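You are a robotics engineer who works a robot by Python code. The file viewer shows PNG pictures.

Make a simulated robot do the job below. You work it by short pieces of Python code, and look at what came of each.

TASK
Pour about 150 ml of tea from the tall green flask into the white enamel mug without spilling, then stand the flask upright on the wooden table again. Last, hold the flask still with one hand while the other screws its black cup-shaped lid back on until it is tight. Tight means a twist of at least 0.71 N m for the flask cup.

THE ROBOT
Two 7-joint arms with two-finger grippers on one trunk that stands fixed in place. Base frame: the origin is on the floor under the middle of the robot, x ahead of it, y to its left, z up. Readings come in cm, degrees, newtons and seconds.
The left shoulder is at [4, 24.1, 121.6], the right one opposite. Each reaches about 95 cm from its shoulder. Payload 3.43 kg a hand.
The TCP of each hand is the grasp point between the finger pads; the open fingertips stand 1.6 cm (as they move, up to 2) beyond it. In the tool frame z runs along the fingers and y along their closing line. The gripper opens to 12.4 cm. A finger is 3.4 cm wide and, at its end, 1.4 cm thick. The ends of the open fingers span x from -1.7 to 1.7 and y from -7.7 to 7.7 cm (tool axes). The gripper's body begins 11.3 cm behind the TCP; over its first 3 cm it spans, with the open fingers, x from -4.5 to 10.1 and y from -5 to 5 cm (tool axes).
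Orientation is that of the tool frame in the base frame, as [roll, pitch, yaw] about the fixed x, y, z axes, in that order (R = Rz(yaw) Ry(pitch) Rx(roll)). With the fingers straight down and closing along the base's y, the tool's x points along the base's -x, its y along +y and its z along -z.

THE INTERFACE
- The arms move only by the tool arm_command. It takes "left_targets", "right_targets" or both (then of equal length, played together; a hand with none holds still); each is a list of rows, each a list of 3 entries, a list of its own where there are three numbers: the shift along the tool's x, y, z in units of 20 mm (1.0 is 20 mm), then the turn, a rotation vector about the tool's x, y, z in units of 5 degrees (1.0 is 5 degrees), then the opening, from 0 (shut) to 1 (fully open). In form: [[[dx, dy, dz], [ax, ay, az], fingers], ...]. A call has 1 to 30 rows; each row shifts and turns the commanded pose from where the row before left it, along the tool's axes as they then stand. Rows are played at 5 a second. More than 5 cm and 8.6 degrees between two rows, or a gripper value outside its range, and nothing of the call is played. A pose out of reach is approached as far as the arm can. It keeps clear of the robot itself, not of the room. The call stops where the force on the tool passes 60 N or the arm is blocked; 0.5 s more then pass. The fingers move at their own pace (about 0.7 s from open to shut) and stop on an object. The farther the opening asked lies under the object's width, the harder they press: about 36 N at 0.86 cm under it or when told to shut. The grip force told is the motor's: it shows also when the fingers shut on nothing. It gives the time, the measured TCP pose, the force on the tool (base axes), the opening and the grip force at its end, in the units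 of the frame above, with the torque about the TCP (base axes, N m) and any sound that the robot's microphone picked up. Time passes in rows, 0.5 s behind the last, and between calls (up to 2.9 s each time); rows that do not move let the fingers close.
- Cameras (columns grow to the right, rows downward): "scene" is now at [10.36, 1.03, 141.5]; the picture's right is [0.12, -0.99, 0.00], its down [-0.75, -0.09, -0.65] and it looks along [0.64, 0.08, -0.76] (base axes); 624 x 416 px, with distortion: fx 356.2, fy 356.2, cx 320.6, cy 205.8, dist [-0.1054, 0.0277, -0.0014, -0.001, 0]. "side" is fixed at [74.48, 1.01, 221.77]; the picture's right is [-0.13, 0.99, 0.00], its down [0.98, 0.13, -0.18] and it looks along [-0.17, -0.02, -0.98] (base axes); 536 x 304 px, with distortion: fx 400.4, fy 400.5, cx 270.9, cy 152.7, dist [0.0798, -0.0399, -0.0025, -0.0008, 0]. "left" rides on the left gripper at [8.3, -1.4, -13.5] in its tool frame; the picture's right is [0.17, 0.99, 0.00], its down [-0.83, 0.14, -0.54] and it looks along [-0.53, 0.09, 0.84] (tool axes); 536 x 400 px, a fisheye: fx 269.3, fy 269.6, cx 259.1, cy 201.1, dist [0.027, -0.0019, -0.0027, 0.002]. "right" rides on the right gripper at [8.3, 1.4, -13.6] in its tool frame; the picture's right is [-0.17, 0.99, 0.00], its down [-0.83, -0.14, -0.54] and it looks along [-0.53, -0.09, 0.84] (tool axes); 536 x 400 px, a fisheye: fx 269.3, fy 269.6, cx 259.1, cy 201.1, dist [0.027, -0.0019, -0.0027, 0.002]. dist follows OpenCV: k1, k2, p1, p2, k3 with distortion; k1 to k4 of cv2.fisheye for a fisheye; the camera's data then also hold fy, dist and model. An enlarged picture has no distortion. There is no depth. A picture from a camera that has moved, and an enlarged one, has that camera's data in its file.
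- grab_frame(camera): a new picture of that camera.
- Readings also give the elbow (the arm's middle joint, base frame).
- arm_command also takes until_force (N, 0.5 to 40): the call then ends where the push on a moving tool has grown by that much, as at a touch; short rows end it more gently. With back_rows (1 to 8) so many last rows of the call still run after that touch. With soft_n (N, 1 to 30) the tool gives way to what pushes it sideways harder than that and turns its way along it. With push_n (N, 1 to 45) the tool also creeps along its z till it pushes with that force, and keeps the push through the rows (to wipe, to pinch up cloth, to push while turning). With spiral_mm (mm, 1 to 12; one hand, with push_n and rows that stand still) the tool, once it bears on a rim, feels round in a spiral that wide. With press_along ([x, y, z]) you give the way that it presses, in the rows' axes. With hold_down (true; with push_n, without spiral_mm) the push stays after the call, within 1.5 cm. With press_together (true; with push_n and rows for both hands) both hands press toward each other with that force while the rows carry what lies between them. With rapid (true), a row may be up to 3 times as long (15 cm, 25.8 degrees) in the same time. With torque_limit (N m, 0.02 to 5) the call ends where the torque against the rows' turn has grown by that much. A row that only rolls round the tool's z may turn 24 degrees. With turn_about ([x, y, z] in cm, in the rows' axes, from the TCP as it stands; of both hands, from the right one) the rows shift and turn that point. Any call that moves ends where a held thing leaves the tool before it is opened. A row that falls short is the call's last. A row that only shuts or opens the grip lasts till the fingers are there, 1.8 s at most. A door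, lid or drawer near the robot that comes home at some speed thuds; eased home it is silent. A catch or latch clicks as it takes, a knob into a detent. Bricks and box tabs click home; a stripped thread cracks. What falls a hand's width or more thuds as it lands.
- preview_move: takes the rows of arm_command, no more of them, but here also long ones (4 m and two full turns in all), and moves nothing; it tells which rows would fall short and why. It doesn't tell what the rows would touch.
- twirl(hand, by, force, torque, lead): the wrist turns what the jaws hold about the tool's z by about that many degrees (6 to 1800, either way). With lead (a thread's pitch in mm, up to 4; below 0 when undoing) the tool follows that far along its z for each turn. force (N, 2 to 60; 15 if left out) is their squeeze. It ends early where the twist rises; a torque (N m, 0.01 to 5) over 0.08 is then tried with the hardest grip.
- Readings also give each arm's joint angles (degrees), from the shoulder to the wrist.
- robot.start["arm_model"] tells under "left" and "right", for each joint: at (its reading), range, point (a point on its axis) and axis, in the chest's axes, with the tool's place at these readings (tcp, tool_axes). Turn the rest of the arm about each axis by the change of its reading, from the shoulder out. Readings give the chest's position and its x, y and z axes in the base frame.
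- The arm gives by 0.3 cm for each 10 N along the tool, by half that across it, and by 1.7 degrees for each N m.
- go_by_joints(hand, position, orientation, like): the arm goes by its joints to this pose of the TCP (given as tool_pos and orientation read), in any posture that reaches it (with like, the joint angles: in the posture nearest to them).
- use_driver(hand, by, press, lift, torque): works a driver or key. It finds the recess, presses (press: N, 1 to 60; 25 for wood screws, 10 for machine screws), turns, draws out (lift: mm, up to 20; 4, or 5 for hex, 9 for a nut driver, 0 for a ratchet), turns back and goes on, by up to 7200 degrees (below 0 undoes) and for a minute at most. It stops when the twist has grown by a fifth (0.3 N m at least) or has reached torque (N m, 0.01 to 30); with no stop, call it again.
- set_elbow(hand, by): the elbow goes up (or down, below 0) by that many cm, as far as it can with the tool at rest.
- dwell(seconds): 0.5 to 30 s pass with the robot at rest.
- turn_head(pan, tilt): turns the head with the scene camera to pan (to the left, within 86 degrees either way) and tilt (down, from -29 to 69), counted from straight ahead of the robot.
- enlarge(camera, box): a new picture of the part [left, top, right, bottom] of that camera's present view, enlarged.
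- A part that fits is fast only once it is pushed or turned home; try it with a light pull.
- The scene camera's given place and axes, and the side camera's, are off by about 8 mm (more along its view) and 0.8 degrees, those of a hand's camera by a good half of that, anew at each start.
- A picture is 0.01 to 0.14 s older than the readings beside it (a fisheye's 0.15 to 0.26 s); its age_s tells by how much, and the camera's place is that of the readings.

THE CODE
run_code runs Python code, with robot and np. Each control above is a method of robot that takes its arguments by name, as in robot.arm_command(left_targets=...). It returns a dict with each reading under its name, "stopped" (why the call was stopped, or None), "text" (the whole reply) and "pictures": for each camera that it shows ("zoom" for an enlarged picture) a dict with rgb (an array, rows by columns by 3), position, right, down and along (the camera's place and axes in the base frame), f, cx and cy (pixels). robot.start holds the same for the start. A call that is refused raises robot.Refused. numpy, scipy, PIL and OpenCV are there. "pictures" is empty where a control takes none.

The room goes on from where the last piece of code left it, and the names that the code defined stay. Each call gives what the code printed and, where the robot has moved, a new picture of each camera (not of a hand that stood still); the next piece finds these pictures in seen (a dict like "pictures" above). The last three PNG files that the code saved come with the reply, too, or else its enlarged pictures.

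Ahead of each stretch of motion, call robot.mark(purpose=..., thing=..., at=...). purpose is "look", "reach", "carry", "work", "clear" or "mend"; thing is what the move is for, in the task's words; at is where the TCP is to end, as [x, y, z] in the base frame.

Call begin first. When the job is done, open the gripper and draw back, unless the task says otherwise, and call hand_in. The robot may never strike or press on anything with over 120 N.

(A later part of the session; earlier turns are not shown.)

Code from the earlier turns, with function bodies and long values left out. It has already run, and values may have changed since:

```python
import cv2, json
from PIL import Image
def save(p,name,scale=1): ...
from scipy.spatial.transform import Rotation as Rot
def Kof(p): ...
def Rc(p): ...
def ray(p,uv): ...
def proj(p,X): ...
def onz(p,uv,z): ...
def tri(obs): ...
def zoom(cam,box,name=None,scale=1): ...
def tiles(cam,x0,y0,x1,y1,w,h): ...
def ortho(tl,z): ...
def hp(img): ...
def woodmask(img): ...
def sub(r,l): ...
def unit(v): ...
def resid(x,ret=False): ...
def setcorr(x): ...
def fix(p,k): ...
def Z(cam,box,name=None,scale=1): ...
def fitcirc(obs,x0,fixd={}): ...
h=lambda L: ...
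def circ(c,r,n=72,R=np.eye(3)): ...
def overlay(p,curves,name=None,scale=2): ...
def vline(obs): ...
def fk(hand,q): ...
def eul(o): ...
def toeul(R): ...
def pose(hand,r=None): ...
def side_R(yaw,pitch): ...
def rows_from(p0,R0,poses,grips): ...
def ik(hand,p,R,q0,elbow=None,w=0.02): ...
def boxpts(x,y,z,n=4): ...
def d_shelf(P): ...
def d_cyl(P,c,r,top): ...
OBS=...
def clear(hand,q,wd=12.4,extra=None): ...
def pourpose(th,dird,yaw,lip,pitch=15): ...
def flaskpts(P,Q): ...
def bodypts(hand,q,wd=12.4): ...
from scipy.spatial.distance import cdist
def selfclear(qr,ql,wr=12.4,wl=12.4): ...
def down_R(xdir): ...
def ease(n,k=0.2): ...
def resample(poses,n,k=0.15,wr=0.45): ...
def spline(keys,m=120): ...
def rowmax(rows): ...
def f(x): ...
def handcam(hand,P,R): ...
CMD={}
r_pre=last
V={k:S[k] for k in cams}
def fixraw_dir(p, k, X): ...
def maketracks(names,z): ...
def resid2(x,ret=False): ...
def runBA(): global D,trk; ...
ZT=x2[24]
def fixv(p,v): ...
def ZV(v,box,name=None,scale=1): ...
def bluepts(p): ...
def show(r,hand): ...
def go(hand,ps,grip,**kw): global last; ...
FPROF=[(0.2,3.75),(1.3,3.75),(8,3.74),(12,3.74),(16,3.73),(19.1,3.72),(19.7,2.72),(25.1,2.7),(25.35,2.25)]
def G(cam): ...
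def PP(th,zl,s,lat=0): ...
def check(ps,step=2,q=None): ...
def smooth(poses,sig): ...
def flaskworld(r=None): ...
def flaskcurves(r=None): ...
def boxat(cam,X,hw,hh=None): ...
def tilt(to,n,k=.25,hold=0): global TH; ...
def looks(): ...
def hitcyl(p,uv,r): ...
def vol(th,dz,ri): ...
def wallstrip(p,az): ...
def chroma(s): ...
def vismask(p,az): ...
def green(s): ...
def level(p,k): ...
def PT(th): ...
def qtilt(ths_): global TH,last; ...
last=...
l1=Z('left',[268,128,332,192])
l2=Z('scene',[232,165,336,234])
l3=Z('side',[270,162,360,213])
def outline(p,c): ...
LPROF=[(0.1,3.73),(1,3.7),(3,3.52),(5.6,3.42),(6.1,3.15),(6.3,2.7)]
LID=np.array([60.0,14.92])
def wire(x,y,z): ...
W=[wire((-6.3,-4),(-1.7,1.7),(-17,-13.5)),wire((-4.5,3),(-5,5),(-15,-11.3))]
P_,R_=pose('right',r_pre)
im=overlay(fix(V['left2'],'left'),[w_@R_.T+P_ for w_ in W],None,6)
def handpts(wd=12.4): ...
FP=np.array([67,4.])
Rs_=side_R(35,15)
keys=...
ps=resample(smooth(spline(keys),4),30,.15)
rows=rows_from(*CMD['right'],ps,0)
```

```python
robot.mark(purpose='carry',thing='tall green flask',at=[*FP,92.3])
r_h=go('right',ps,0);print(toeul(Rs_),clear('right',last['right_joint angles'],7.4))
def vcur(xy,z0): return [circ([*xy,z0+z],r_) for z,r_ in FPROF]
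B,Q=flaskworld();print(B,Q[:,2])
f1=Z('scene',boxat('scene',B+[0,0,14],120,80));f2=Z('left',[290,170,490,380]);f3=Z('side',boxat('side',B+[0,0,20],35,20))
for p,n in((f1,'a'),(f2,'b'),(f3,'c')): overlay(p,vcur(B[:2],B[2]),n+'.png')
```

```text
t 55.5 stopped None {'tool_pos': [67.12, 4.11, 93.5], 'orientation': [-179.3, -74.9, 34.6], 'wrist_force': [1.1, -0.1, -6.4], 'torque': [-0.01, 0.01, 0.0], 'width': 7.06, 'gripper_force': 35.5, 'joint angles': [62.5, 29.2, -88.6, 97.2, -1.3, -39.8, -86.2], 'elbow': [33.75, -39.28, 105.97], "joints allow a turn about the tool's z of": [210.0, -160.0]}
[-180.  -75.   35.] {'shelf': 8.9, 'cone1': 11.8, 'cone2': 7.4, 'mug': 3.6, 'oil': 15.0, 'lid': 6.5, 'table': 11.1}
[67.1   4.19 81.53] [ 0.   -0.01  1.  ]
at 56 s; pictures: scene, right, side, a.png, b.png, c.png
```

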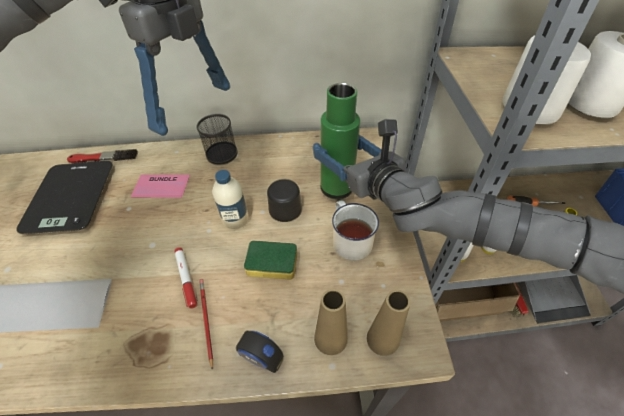

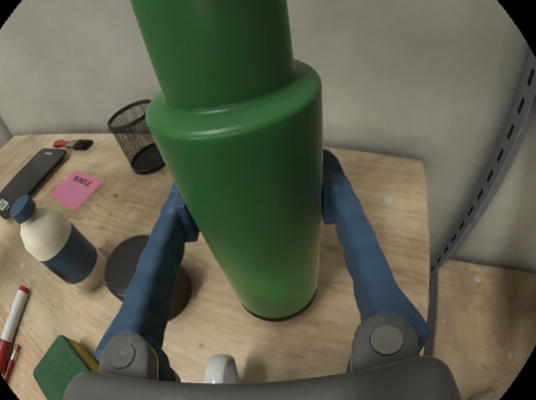

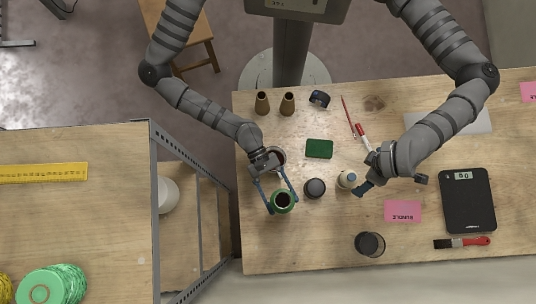

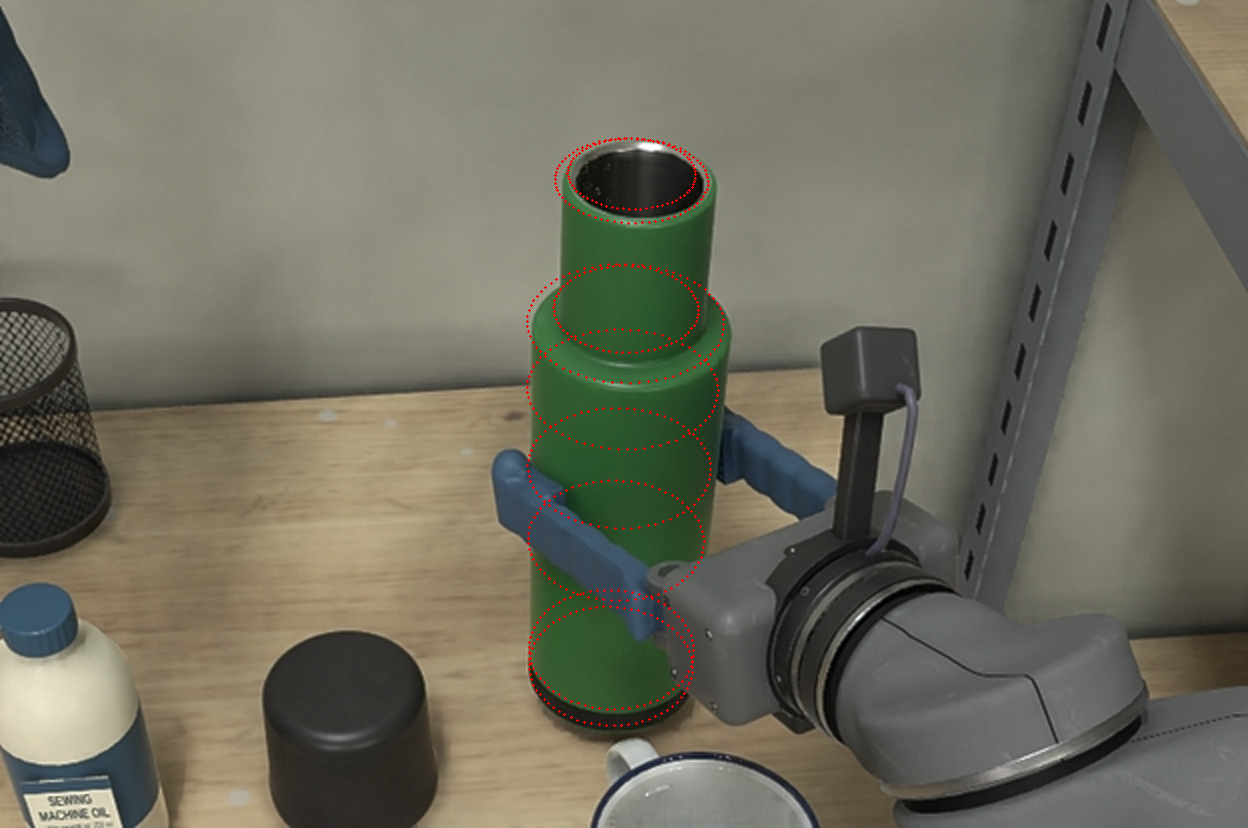

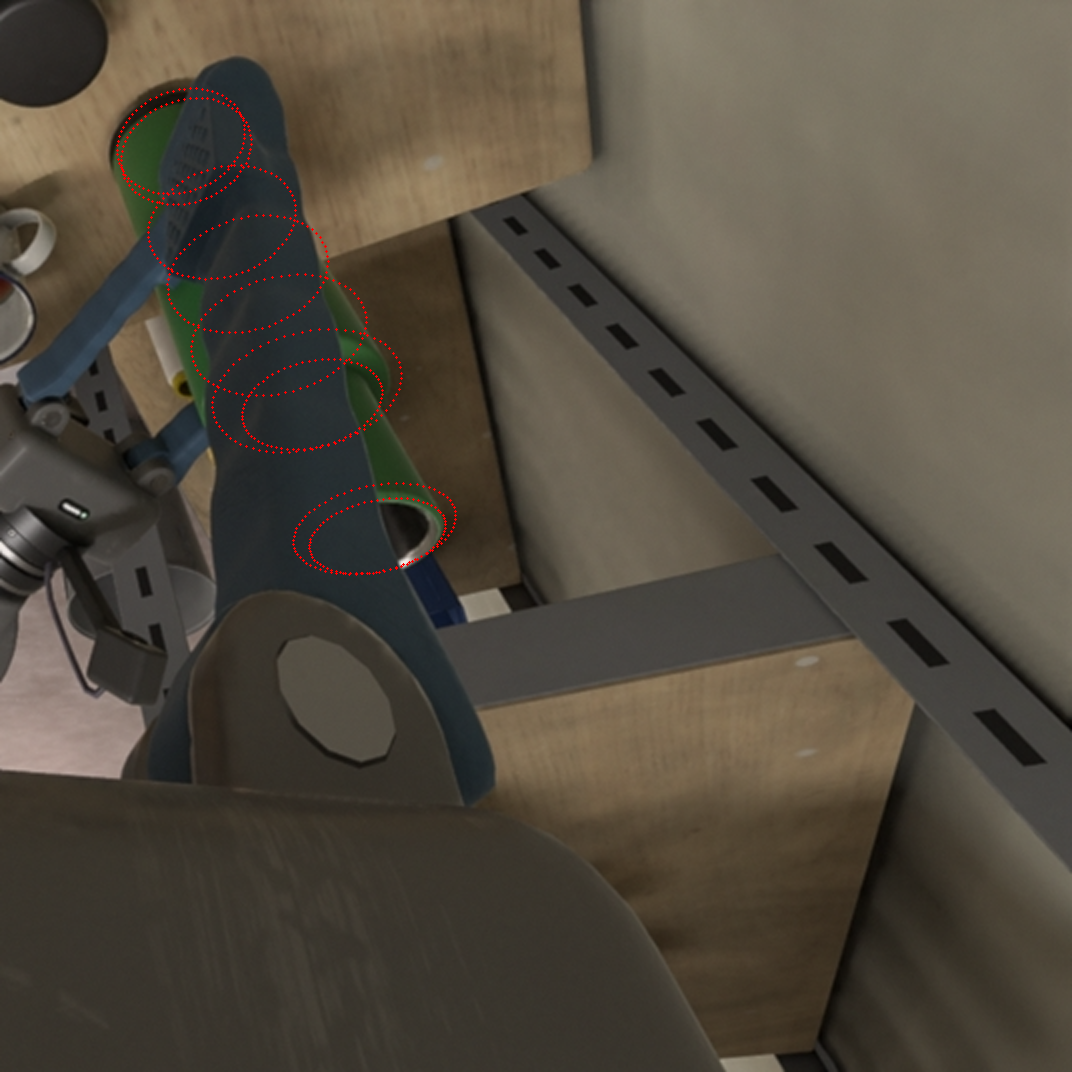

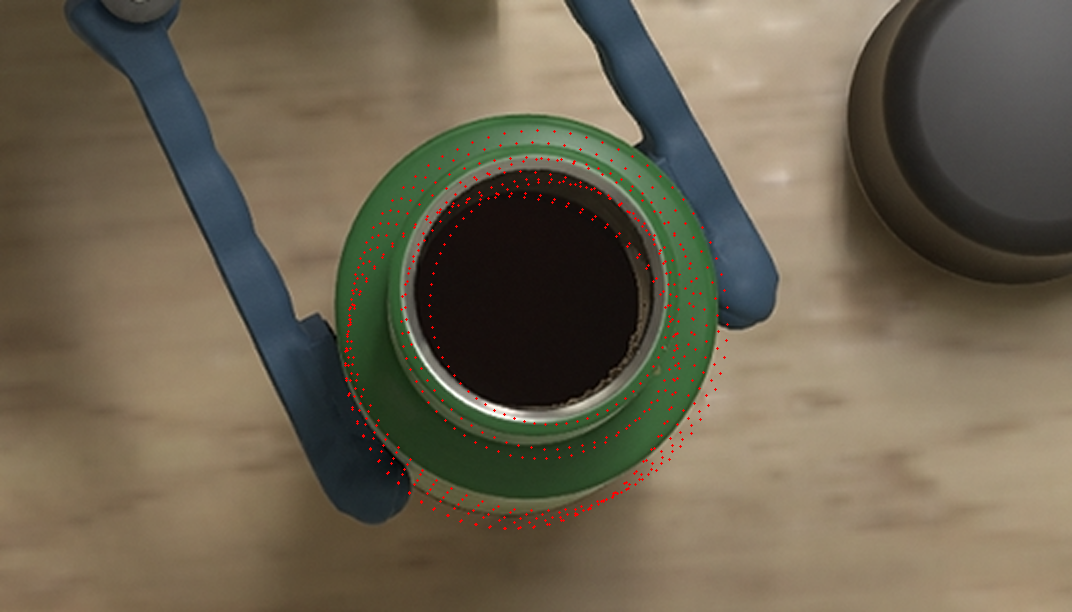

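```python
Rs2=Rot.from_rotvec([-0.4,0,0],degrees=True).as_matrix()@Rs_
ps=[(np.r_[FP,z],Rs2) for z in (93.25,92.9,92.65,92.5,92.4,92.3,92.2,92.1,92.0,91.9,91.8)]
r_d=go('right',ps,0,until_force=4)
print(r_d['text'])
XD=150
Plid=np.r_[LID,ZT+4.4]
keys=[CMD['left'],(np.array([59,17,100.]),down_R(125)),(np.r_[LID,95],down_R(XD)),(np.r_[LID,90],down_R(XD))]
psL=resample(smooth(spline(keys),5),18,.2)
q=last['left_joint angles'];fp=flaskpts(np.r_[FP,92.3],np.eye(3))
for p_,R_ in psL[1::2]+[(Plid,down_R(XD))]:
    q,e=ik('left',p_,R_,q,elbow=np.array([35,45,120]),w=.05);cl=clear('left',q,9.5);A,ra=bodypts('left',q,9.5)
    print(p_.round(1),q.round(0),cl['oil'],cl['lid'],'self',round(selfclear(last['right_joint angles'],q,8.5,9.5),1),'flask',(cdist(A,fp)-ra[:,None]).min().round(1))
rows=rows_from(*CMD['left'],psL+[(Plid,down_R(XD)),(np.r_[LID,105],down_R(XD)),(np.r_[FP,112],down_R(170)),(np.r_[FP,104],down_R(170))]+[(np.r_[FP,104],down_R(170-a_)) for a_ in (90,180,270,320)],.77);print(rowmax(rows[:18]),robot.preview_move(left_targets=rows)['text'])
```

```text
t 57.7 stopped stopped in row 9 (right hand): the force on the tool changed by as much as was asked; the commanded pose now lies on the row's line, as far along as the tool got {'tool_pos': [67.15, 3.98, 92.22], 'orientation': [178.9, -74.7, 36.2], 'wrist_force': [-0.2, 0.2, -4.0], 'torque': [0.02, -0.05, -0.02], 'width': 7.06, 'gripper_force': 35.1, 'joint angles': [61.3, 28.7, -88.6, 95.8, -3.1, -39.0, -86.1], 'elbow': [33.6, -38.92, 105.58], "joints allow a turn about the tool's z of": [210.0, -160.0]}
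time_s: 57.7
left_tool_pos: [56.15, 27.08, 110.08]
left_orientation: [-179.9, 0.3, 65.2]
left_wrist_force: [0.5, 0.0, 0.1]
left_torque: [0.0, 0.02, -0.04]
left_width: 12.4
left_gripper_force: 0.0
left_joint angles: [94.7, 45.0, -76.2, 90.0, -137.7, 136.5, 59.8]
left_elbow: [31.58, 47.84, 124.55]
right_tool_pos: [67.15, 3.98, 92.22]
right_orientation: [178.9, -74.7, 36.2]
right_wrist_force: [-0.2, 0.2, -4.0]
right_torque: [0.02, -0.05, -0.02]
right_width: 7.06
right_gripper_force: 35.1
right_joint angles: [61.3, 28.7, -88.6, 95.8, -3.1, -39.0, -86.1]
right_elbow: [33.6, -38.92, 105.58]
right joints allow a turn about the tool's z of: [210.0, -160.0]
chest position: [0.0, 0.1, 121.63]
chest axes: [[1.0, 0.0, -0.0001], [0.0, 1.0, 0.0], [0.0001, 0.0, 1.0]]
head pan, tilt: [7.1, 49.5]
stopped in row 9 (right hand): the force on the tool changed by as much as was asked; the commanded pose now lies on the row's line, as far along as the tool got
[ 56.2  26.2 109.5] [  83.   41.  -60.   91. -162.  156.   49.] 14.3 21.9 self 19.4 flask 16.6
[ 56.8  24.  108. ] [  83.   39.  -62.   90. -157.  149.   67.] 12.7 20.2 self 17.2 flask 15.1
[ 57.4  21.7 105.9] [  85.   37.  -68.   89. -148.  139.   89.] 10.6 18.0 self 14.9 flask 13.7
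[ 58.1  19.6 103.7] [  86.   35.  -74.   88. -141.  131.  109.] 8.7 15.8 self 12.7 flask 12.2
[ 58.7  17.8 101.3] [  87.   34.  -78.   87. -136.  124.  127.] 7.1 13.4 self 10.2 flask 11.3
[59.3 16.3 98.9] [  87.   32.  -83.   85. -132.  117.  144.] 5.3 10.9 self 6.6 flask 8.5
[59.9 15.2 96.2] [  87.   30.  -87.   83. -129.  111.  161.] 4.1 8.3 self 4.0 flask 6.0
[60.  14.9 91.8] [  86.   29.  -93.   82. -124.  102.  171.] 3.6 3.9 self 3.5 flask 5.5
[60.  14.9 90. ] [  86.   29.  -95.   81. -123.   99.  172.] 3.6 2.2 self 3.5 flask 4.9
[60.  14.9 84.6] [  79.   28.  -92.   78. -128.   97.  172.] 3.6 0.9 self 3.2 flask 4.3
(np.float64(2.27), np.float64(6.59)) every row is in reach
at 58 s; pictures: scene, right, side
```

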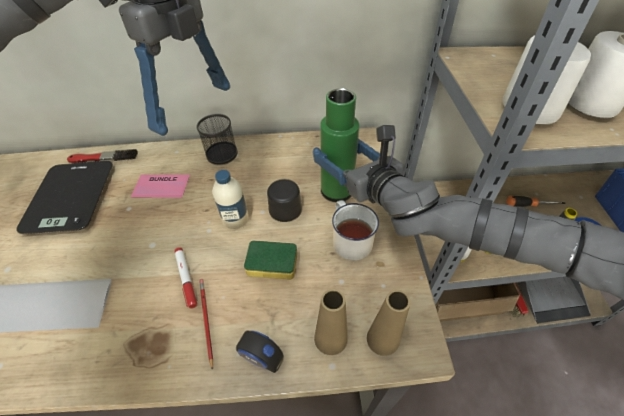

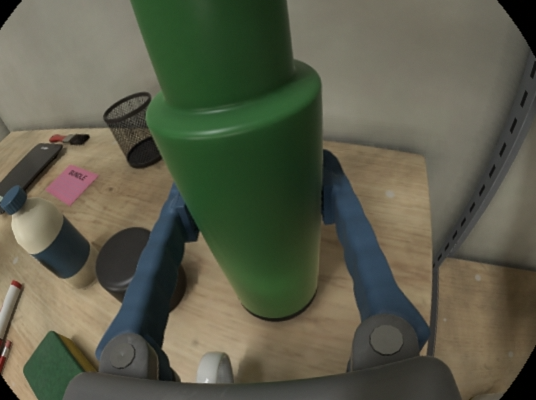

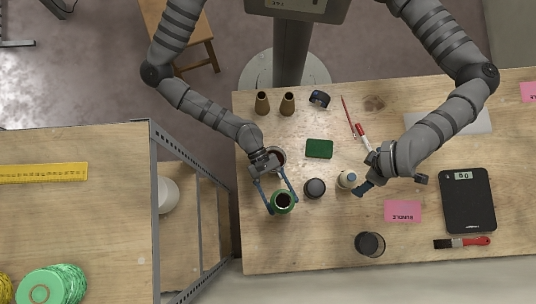

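```python
XD=135;Plid=np.r_[LID,ZT+4.1]
keys=[CMD['left'],(np.array([59,17,100.]),down_R(115)),(np.r_[LID,95],down_R(XD)),(np.r_[LID,90],down_R(XD))]
psL=resample(smooth(spline(keys),5),15,.2)
rows=rows_from(*CMD['left'],psL,np.clip(np.linspace(1,.65,15),.77,1));print(rowmax(rows))
robot.mark(purpose='reach',thing='black cup-shaped lid',at=Plid.tolist())
last=robot.arm_command(left_targets=rows,right_targets=[[[0,0,0],[0,0,0],g_] for g_ in [.58,.62,.66]+[.7]*12]);CMD['left']=psL[-1]
show(last,'left');show(last,'right')
LPROF=[(0.1,3.72),(1,3.7),(3,3.52),(5.8,3.42),(6.35,3.15),(6.55,2.7)]
l1=Z('left',[150,110,370,330]);overlay(l1,[circ([*LID,ZT+z],r_) for z,r_ in LPROF],'a.png')
r_l=last
```

```text
(np.float64(2.75), np.float64(6.64))
t 61.2 stopped None {'tool_pos': [60.09, 14.98, 90.03], 'orientation': [-179.7, 0.0, 135.3], 'wrist_force': [0.0, -0.6, 1.1], 'torque': [0.0, 0.01, -0.03], 'width': 9.62, 'gripper_force': 0.1, 'joint angles': [71.1, 27.3, -70.8, 80.7, -148.7, 119.8, 143.9], 'elbow': [36.48, 38.32, 111.68], "joints allow a turn about the tool's z of": [330.0, -30.0]}
t 61.2 stopped None {'tool_pos': [67.2, 4.13, 92.15], 'orientation': [178.9, -74.8, 36.3], 'wrist_force': [0.6, -0.1, -0.5], 'torque': [0.01, -0.02, 0.0], 'width': 8.64, 'gripper_force': 0.2, 'joint angles': [61.2, 28.7, -88.5, 95.9, -3.3, -39.1, -86.0], 'elbow': [33.58, -39.16, 105.5], "joints allow a turn about the tool's z of": [210.0, -160.0]}
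at 61 s; pictures: scene, right, left, side, a.png
```

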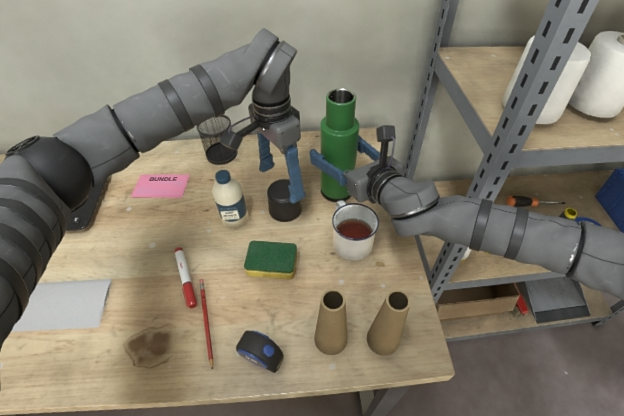

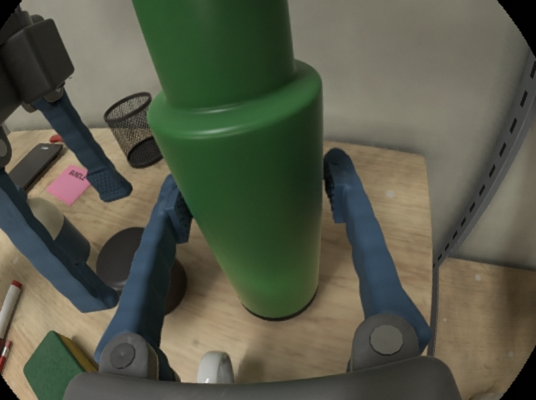

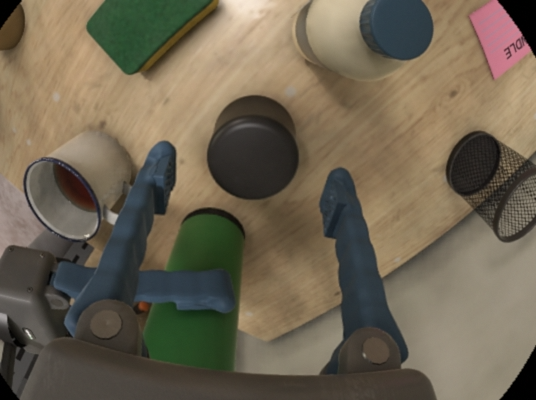

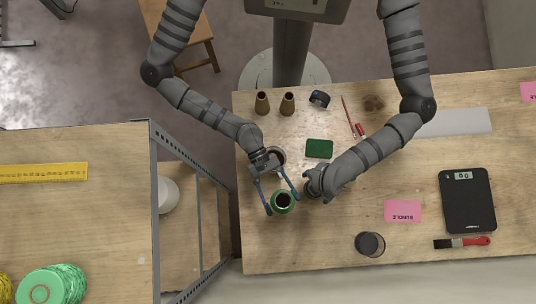

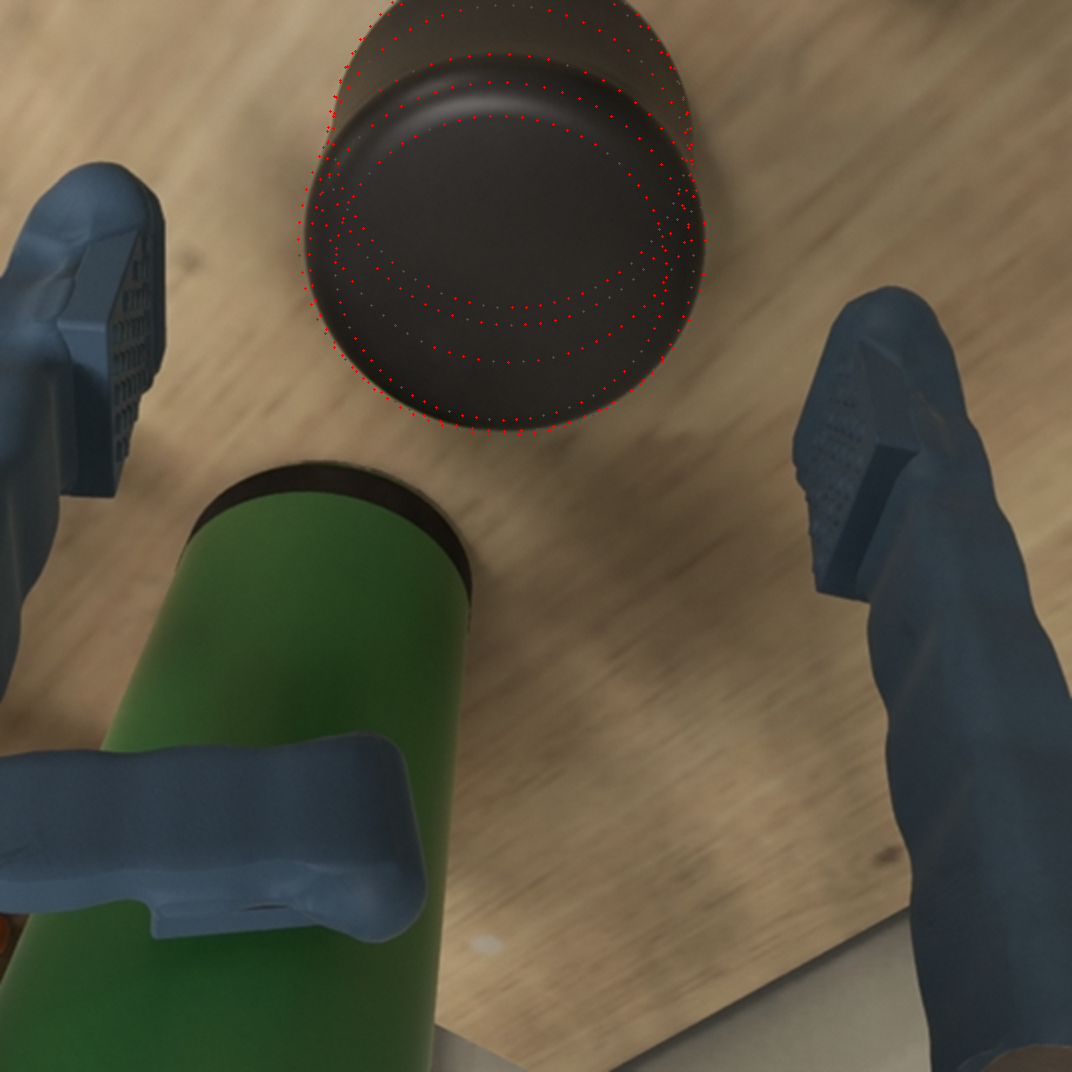

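```python
P_,R_=pose('left')
o=R_.T@(l1['position']-P_);ds=ray(l1,h([(107,322),(114,497),(880,445),(817,590)]))@R_
for z in (-1.3,-1.6,-2.0): print(z,[(o+d*(z-o[2])/d[2])[:2] for d in ds])
f1=Z('scene',[235,80,445,220]);f3=Z('side',[255,185,315,219])
FS=np.array([66.85,3.9])
pads=[np.array([[x_,s*4.81,z_] for x_ in np.linspace(-1.7,1.7,6) for z_ in (-1.6,1.8)])@R_.T+P_ for s in(-1,1)]
overlay(f1,vcur(FS,ZT)+pads+[circ([*LID,ZT+z],r_) for z,r_ in LPROF],'a.png');overlay(f3,vcur(FS,ZT)[-4:],'b.png');overlay(l1,vcur(FS,ZT)+pads,'c.png')
```

```text
-1.3 [array([ 0.8 , -4.98]), array([-1.89, -4.99]), array([0.61, 4.97]), array([-1.92,  4.89])]
-1.6 [array([ 0.97, -4.88]), array([-1.66, -4.89]), array([0.78, 4.84]), array([-1.69,  4.75])]
-2.0 [array([ 1.2 , -4.75]), array([-1.34, -4.75]), array([1.02, 4.65]), array([-1.37,  4.57])]
at 61 s; pictures: a.png, b.png, c.png
```

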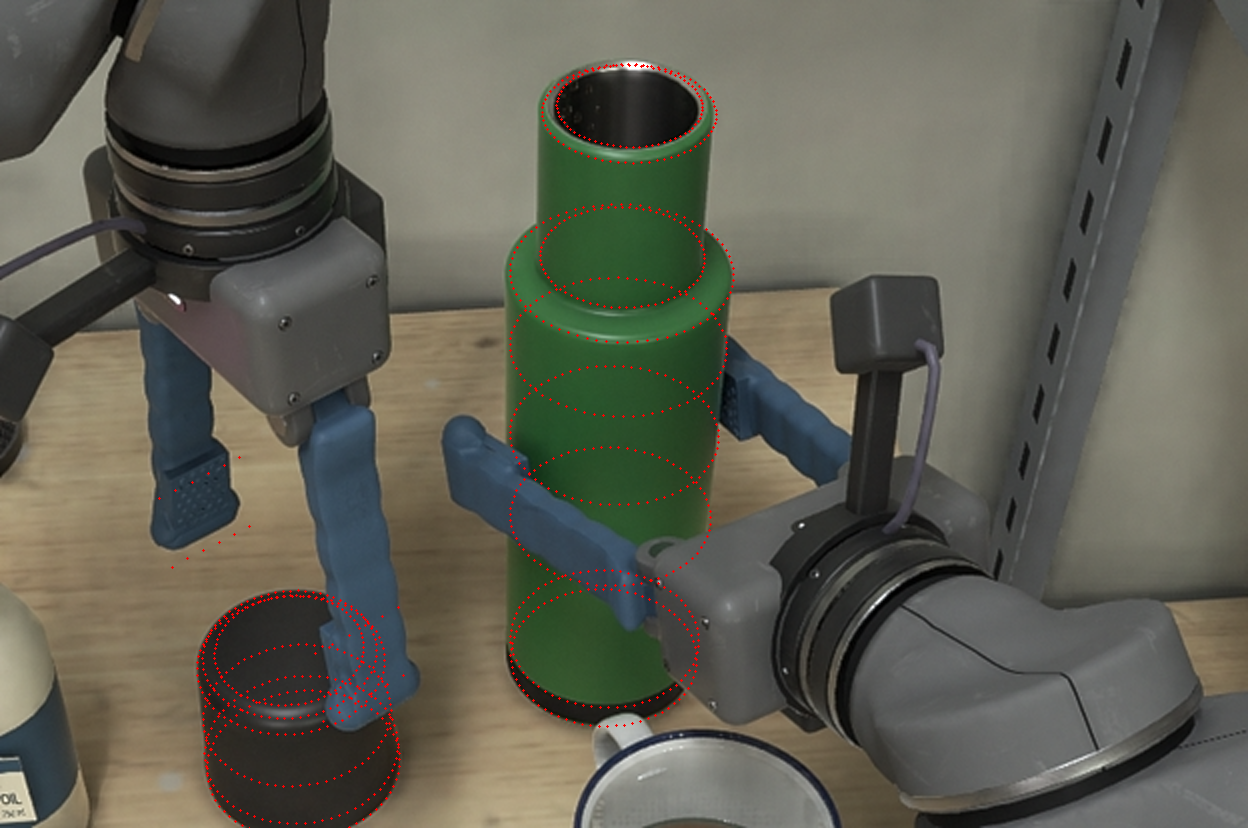

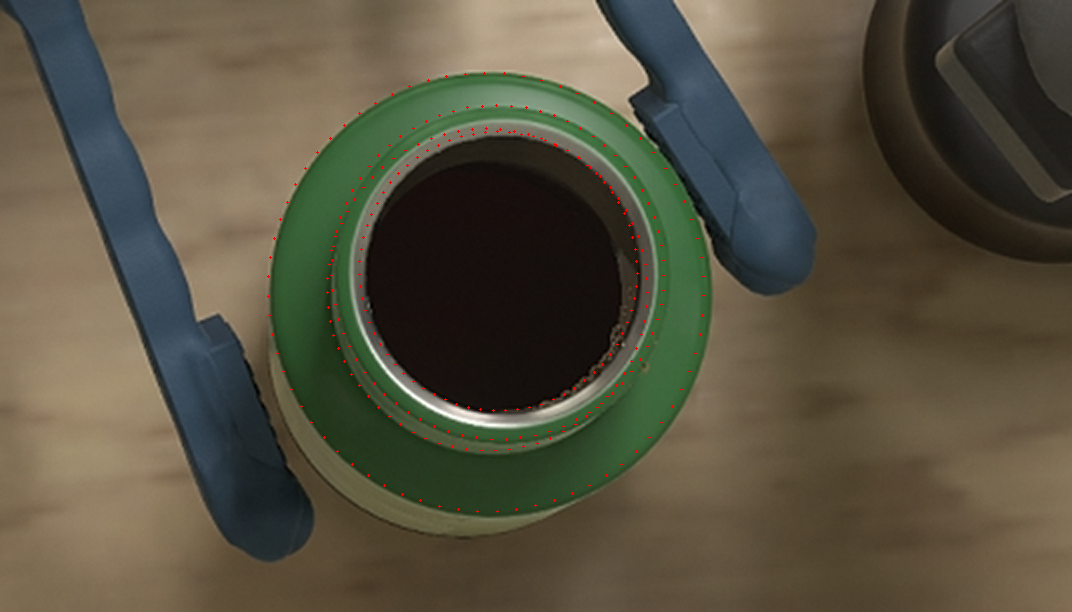

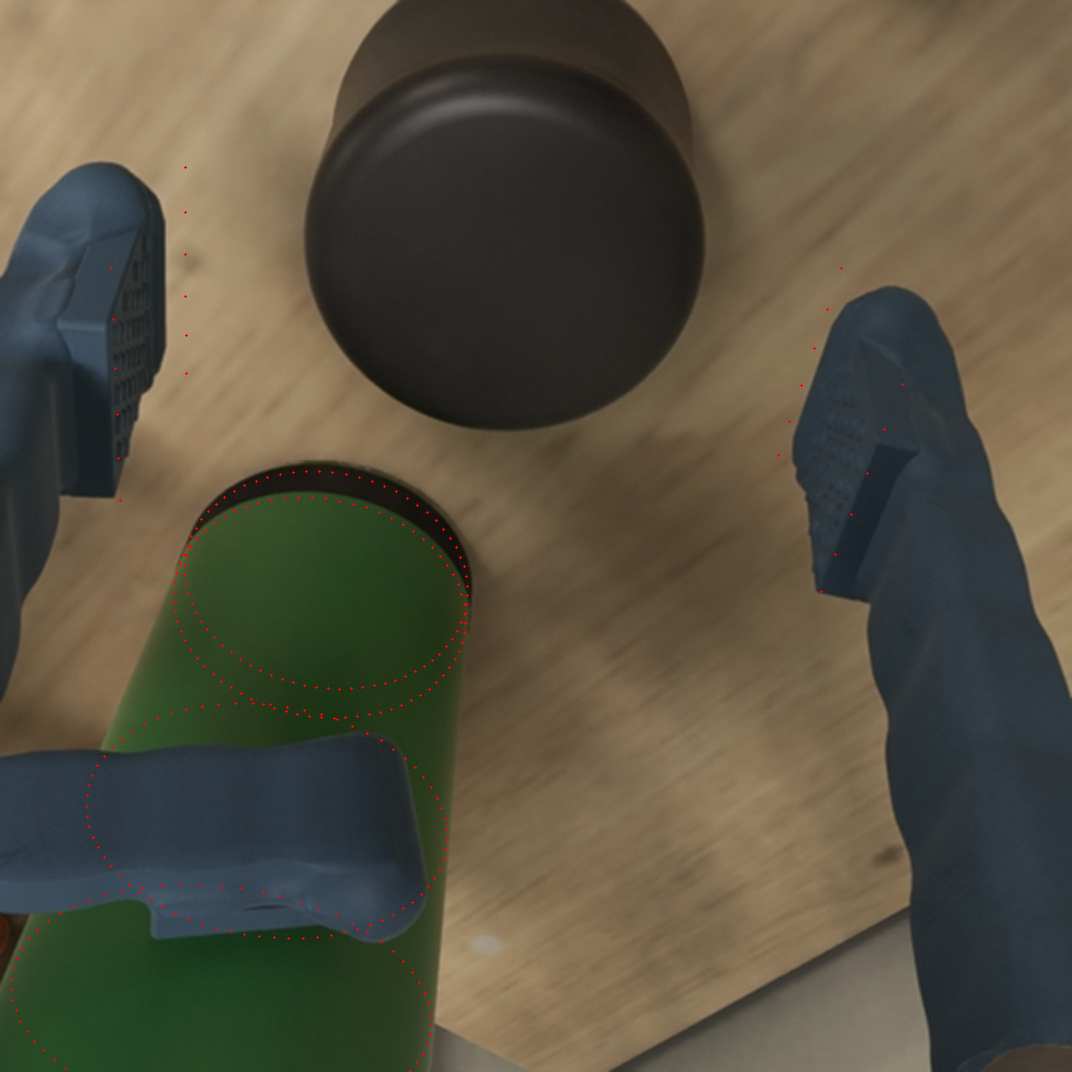

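```python
Plid=np.array([59.96,14.9,ZT+4.0])
psL=resample(spline([CMD['left'],(Plid,down_R(XD))]),5,.3);psL+=[psL[-1]]*3
rows=rows_from(*CMD['left'],psL,[.77,.76,.74,.72,.7,.64,.58,0])
rr_=[[[0,-.015,0],[0,0,0],.7]]*5+[[[0,0,0],[0,0,0],g_] for g_ in (.65,.6,0)]
robot.mark(purpose='reach',thing='black cup-shaped lid',at=Plid.tolist())
last=robot.arm_command(left_targets=rows,right_targets=rr_);CMD['left']=psL[-1];CMD['right']=pose('right')
show(last,'left');show(last,'right');r_lg=last
l1=Z('left',[150,70,370,290]);overlay(l1,[circ([*LID,ZT+z],r_) for z,r_ in LPROF],'a.png')
FS=np.array([66.88,4.02])
f1=Z('scene',[235,85,445,225]);f3=Z('side',[255,185,315,219])
overlay(f1,vcur(FS,ZT)+[circ([*LID,ZT+z],r_) for z,r_ in LPROF],'b.png');overlay(f3,vcur(FS,ZT)[-4:],'c.png')
```

```text
t 64.4 stopped None {'tool_pos': [60.19, 14.94, 84.43], 'orientation': [-179.7, -0.1, 135.2], 'wrist_force': [0.1, -0.9, -0.3], 'mean force': [-0.12, 0.2, -0.17], 'torque': [0.0, -0.01, 0.0], 'width': 7.28, 'gripper_force': 34.1, 'joint angles': [65.6, 26.1, -70.5, 77.9, -150.1, 113.8, 145.2], 'elbow': [35.55, 37.86, 108.21], "joints allow a turn about the tool's z of": [330.0, -30.0]}
t 64.4 stopped None {'tool_pos': [67.15, 4.17, 92.18], 'orientation': [178.4, -74.7, 36.8], 'wrist_force': [0.2, -1.2, -0.1], 'mean force': [0.36, -1.26, 0.61], 'torque': [-0.11, 0.01, -0.05], 'width': 7.1, 'gripper_force': 35.3, 'joint angles': [61.3, 28.7, -88.6, 96.1, -3.0, -39.5, -86.1], 'elbow': [33.59, -38.9, 105.68], "joints allow a turn about the tool's z of": [210.0, -160.0]}
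at 64 s; pictures: scene, right, left, side, a.png, b.png, c.png
```

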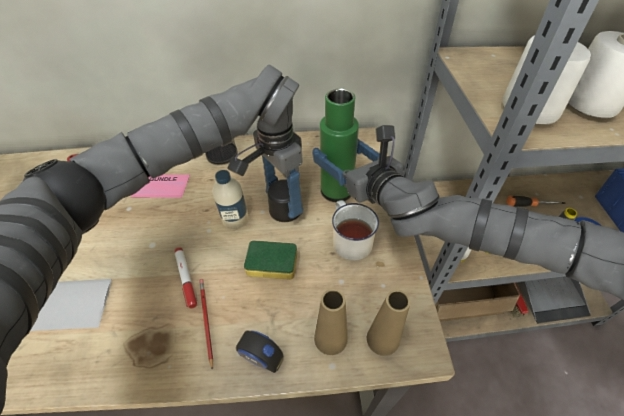

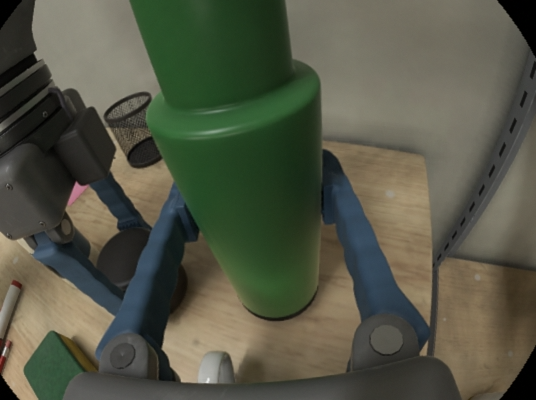

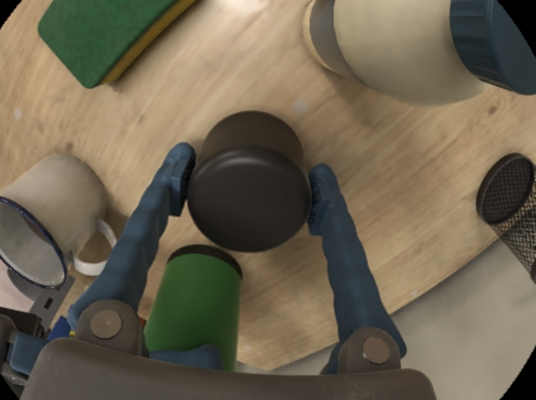

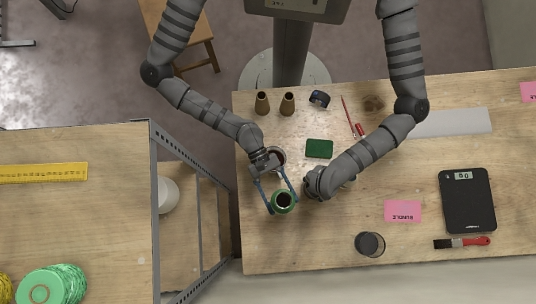

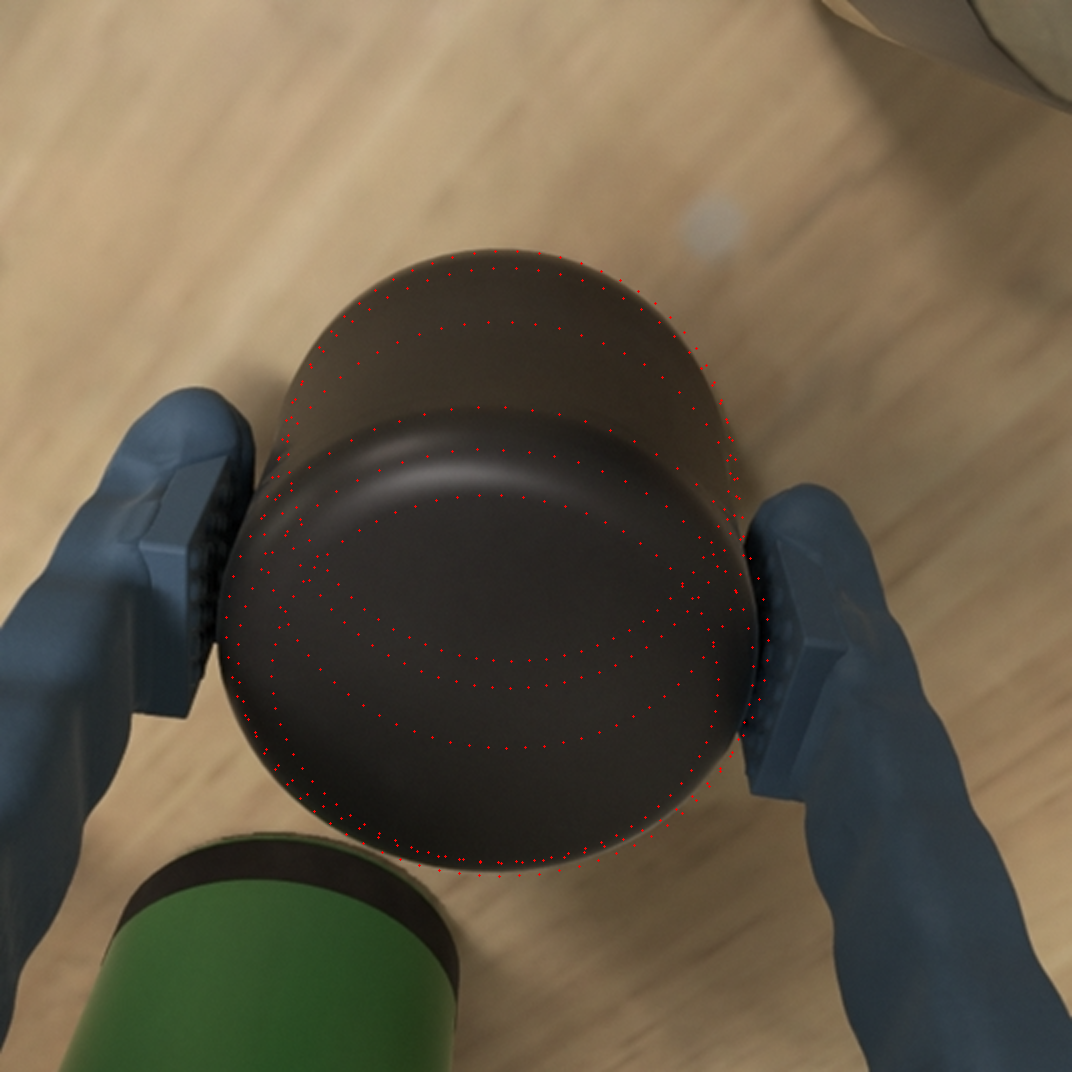

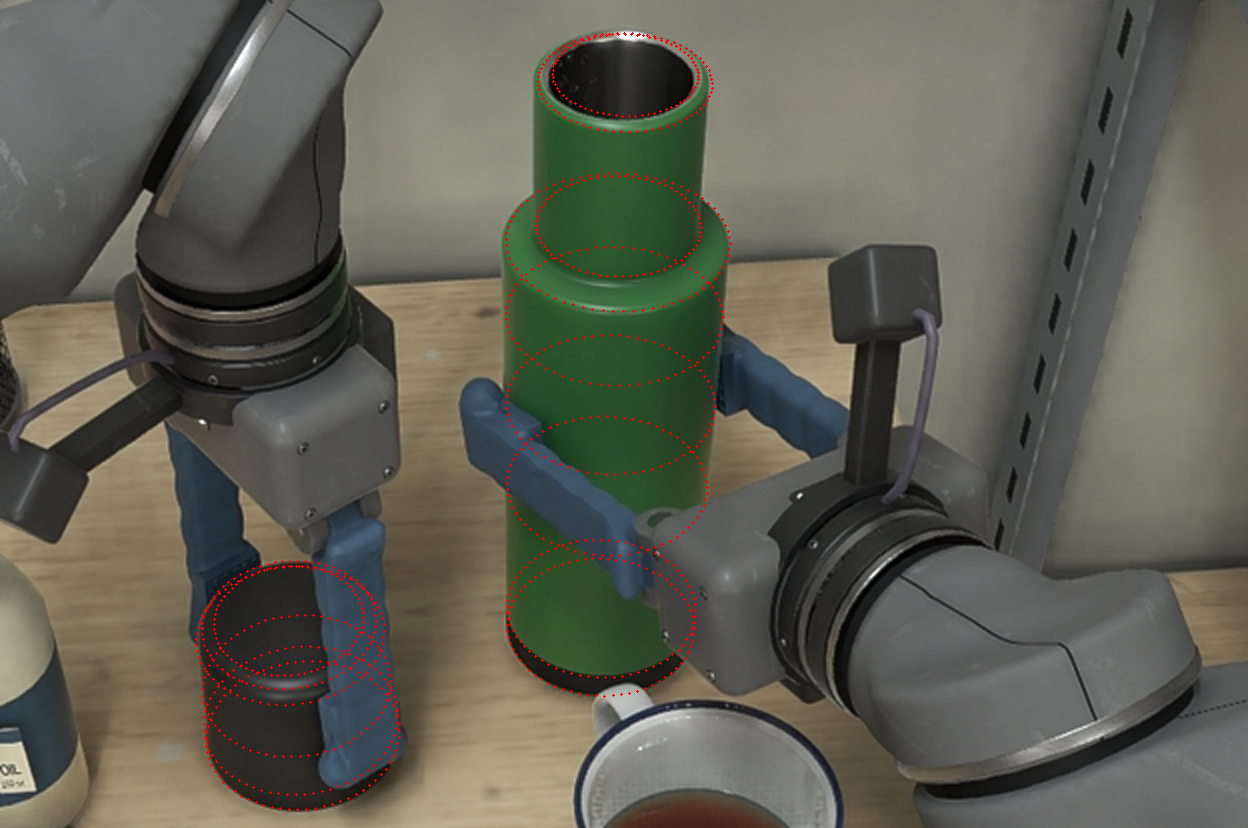

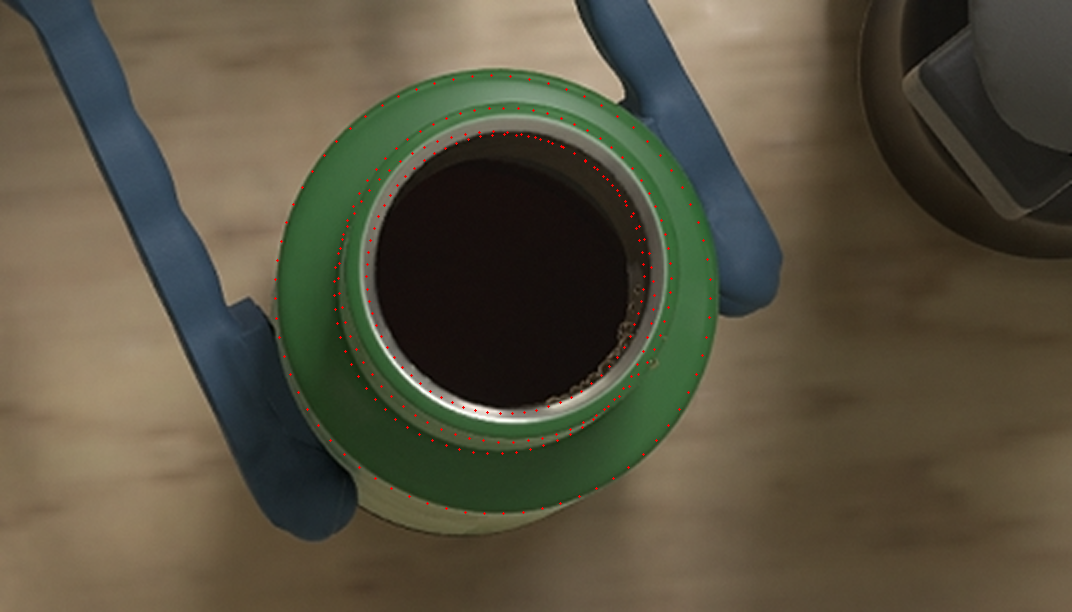

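```python
FS=np.array([66.83,4.13]);TG=np.array([66.8,4.08])
Rl=down_R(XD)
keys=[CMD['left'],(np.r_[Plid[:2],100],Rl),(np.array([60.6,14,108.5]),Rl),(np.array([63,10.2,112.6]),Rl),(np.array([66.2,5,112.3]),Rl),(np.r_[TG,110.7],Rl)]
psL=resample(smooth(spline(keys),3),20,.25)
fp=flaskpts(np.r_[FS,92.3],np.eye(3));A,ra=bodypts('right',last['right_joint angles'],7.4)
dm=[]
for p_,R_ in psL:
    lp=np.vstack([circ(p_+[0,0,z-4.1],3.75,36) for z in (0,2,4,6)]);dm.append((cdist(lp,fp).min(),(cdist(lp,A)-ra).min()))
print(np.array(dm).T)
rows=rows_from(*CMD['left'],psL,0);pv=robot.preview_move(left_targets=rows)['text'];print(rowmax(rows),pv)
assert 'every row' in pv and np.min(dm)>1.2
robot.mark(purpose='carry',thing='black cup-shaped lid',at=[*TG,104.3])
r_ho=go('left',psL,0)
def lidcur(r=None):
    P0_,R0_=pose('left',r_lg);P_,R_=pose('left',r);M=R_@R0_.T
    return [(circ([60.03,14.95,ZT+z],r_)-P0_)@M.T+P_ for z,r_ in LPROF]
print(lidcur()[0][:-1].mean(0))
f1=Z('scene',[275,45,410,135]);overlay(f1,vcur(FS,ZT)[-4:]+lidcur(),'a.png')
l1=Z('left',[150,70,370,290]);overlay(l1,vcur(FS,ZT)[-4:]+lidcur()[:1],'b.png')
```

```text
[[5.29 5.29 5.29 5.29 5.3  5.29 5.31 5.29 5.28 5.08 5.39 5.14 3.94 3.12 2.92 2.85 2.62 1.98 1.57 1.45]
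 [5.46 4.96 4.32 3.98 4.   4.02 4.03 4.18 4.78 6.31 8.27 9.07 8.21 7.41 6.56 6.11 5.93 5.64 5.49 5.45]]
(np.float64(2.57), np.float64(0.0)) every row is in reach
t 68.8 stopped None {'tool_pos': [67.03, 4.22, 110.9], 'orientation': [-179.8, 0.1, 135.2], 'wrist_force': [0.3, 0.7, -0.4], 'torque': [-0.01, 0.02, -0.02], 'width': 7.28, 'gripper_force': 34.3, 'joint angles': [99.6, 2.7, -82.4, 41.9, -135.3, 128.4, 129.2], 'elbow': [39.96, 22.93, 127.72], "joints allow a turn about the tool's z of": [300.0, -50.0]}
[ 66.89   4.23 106.81]
at 69 s; pictures: scene, left, side, a.png, b.png
```

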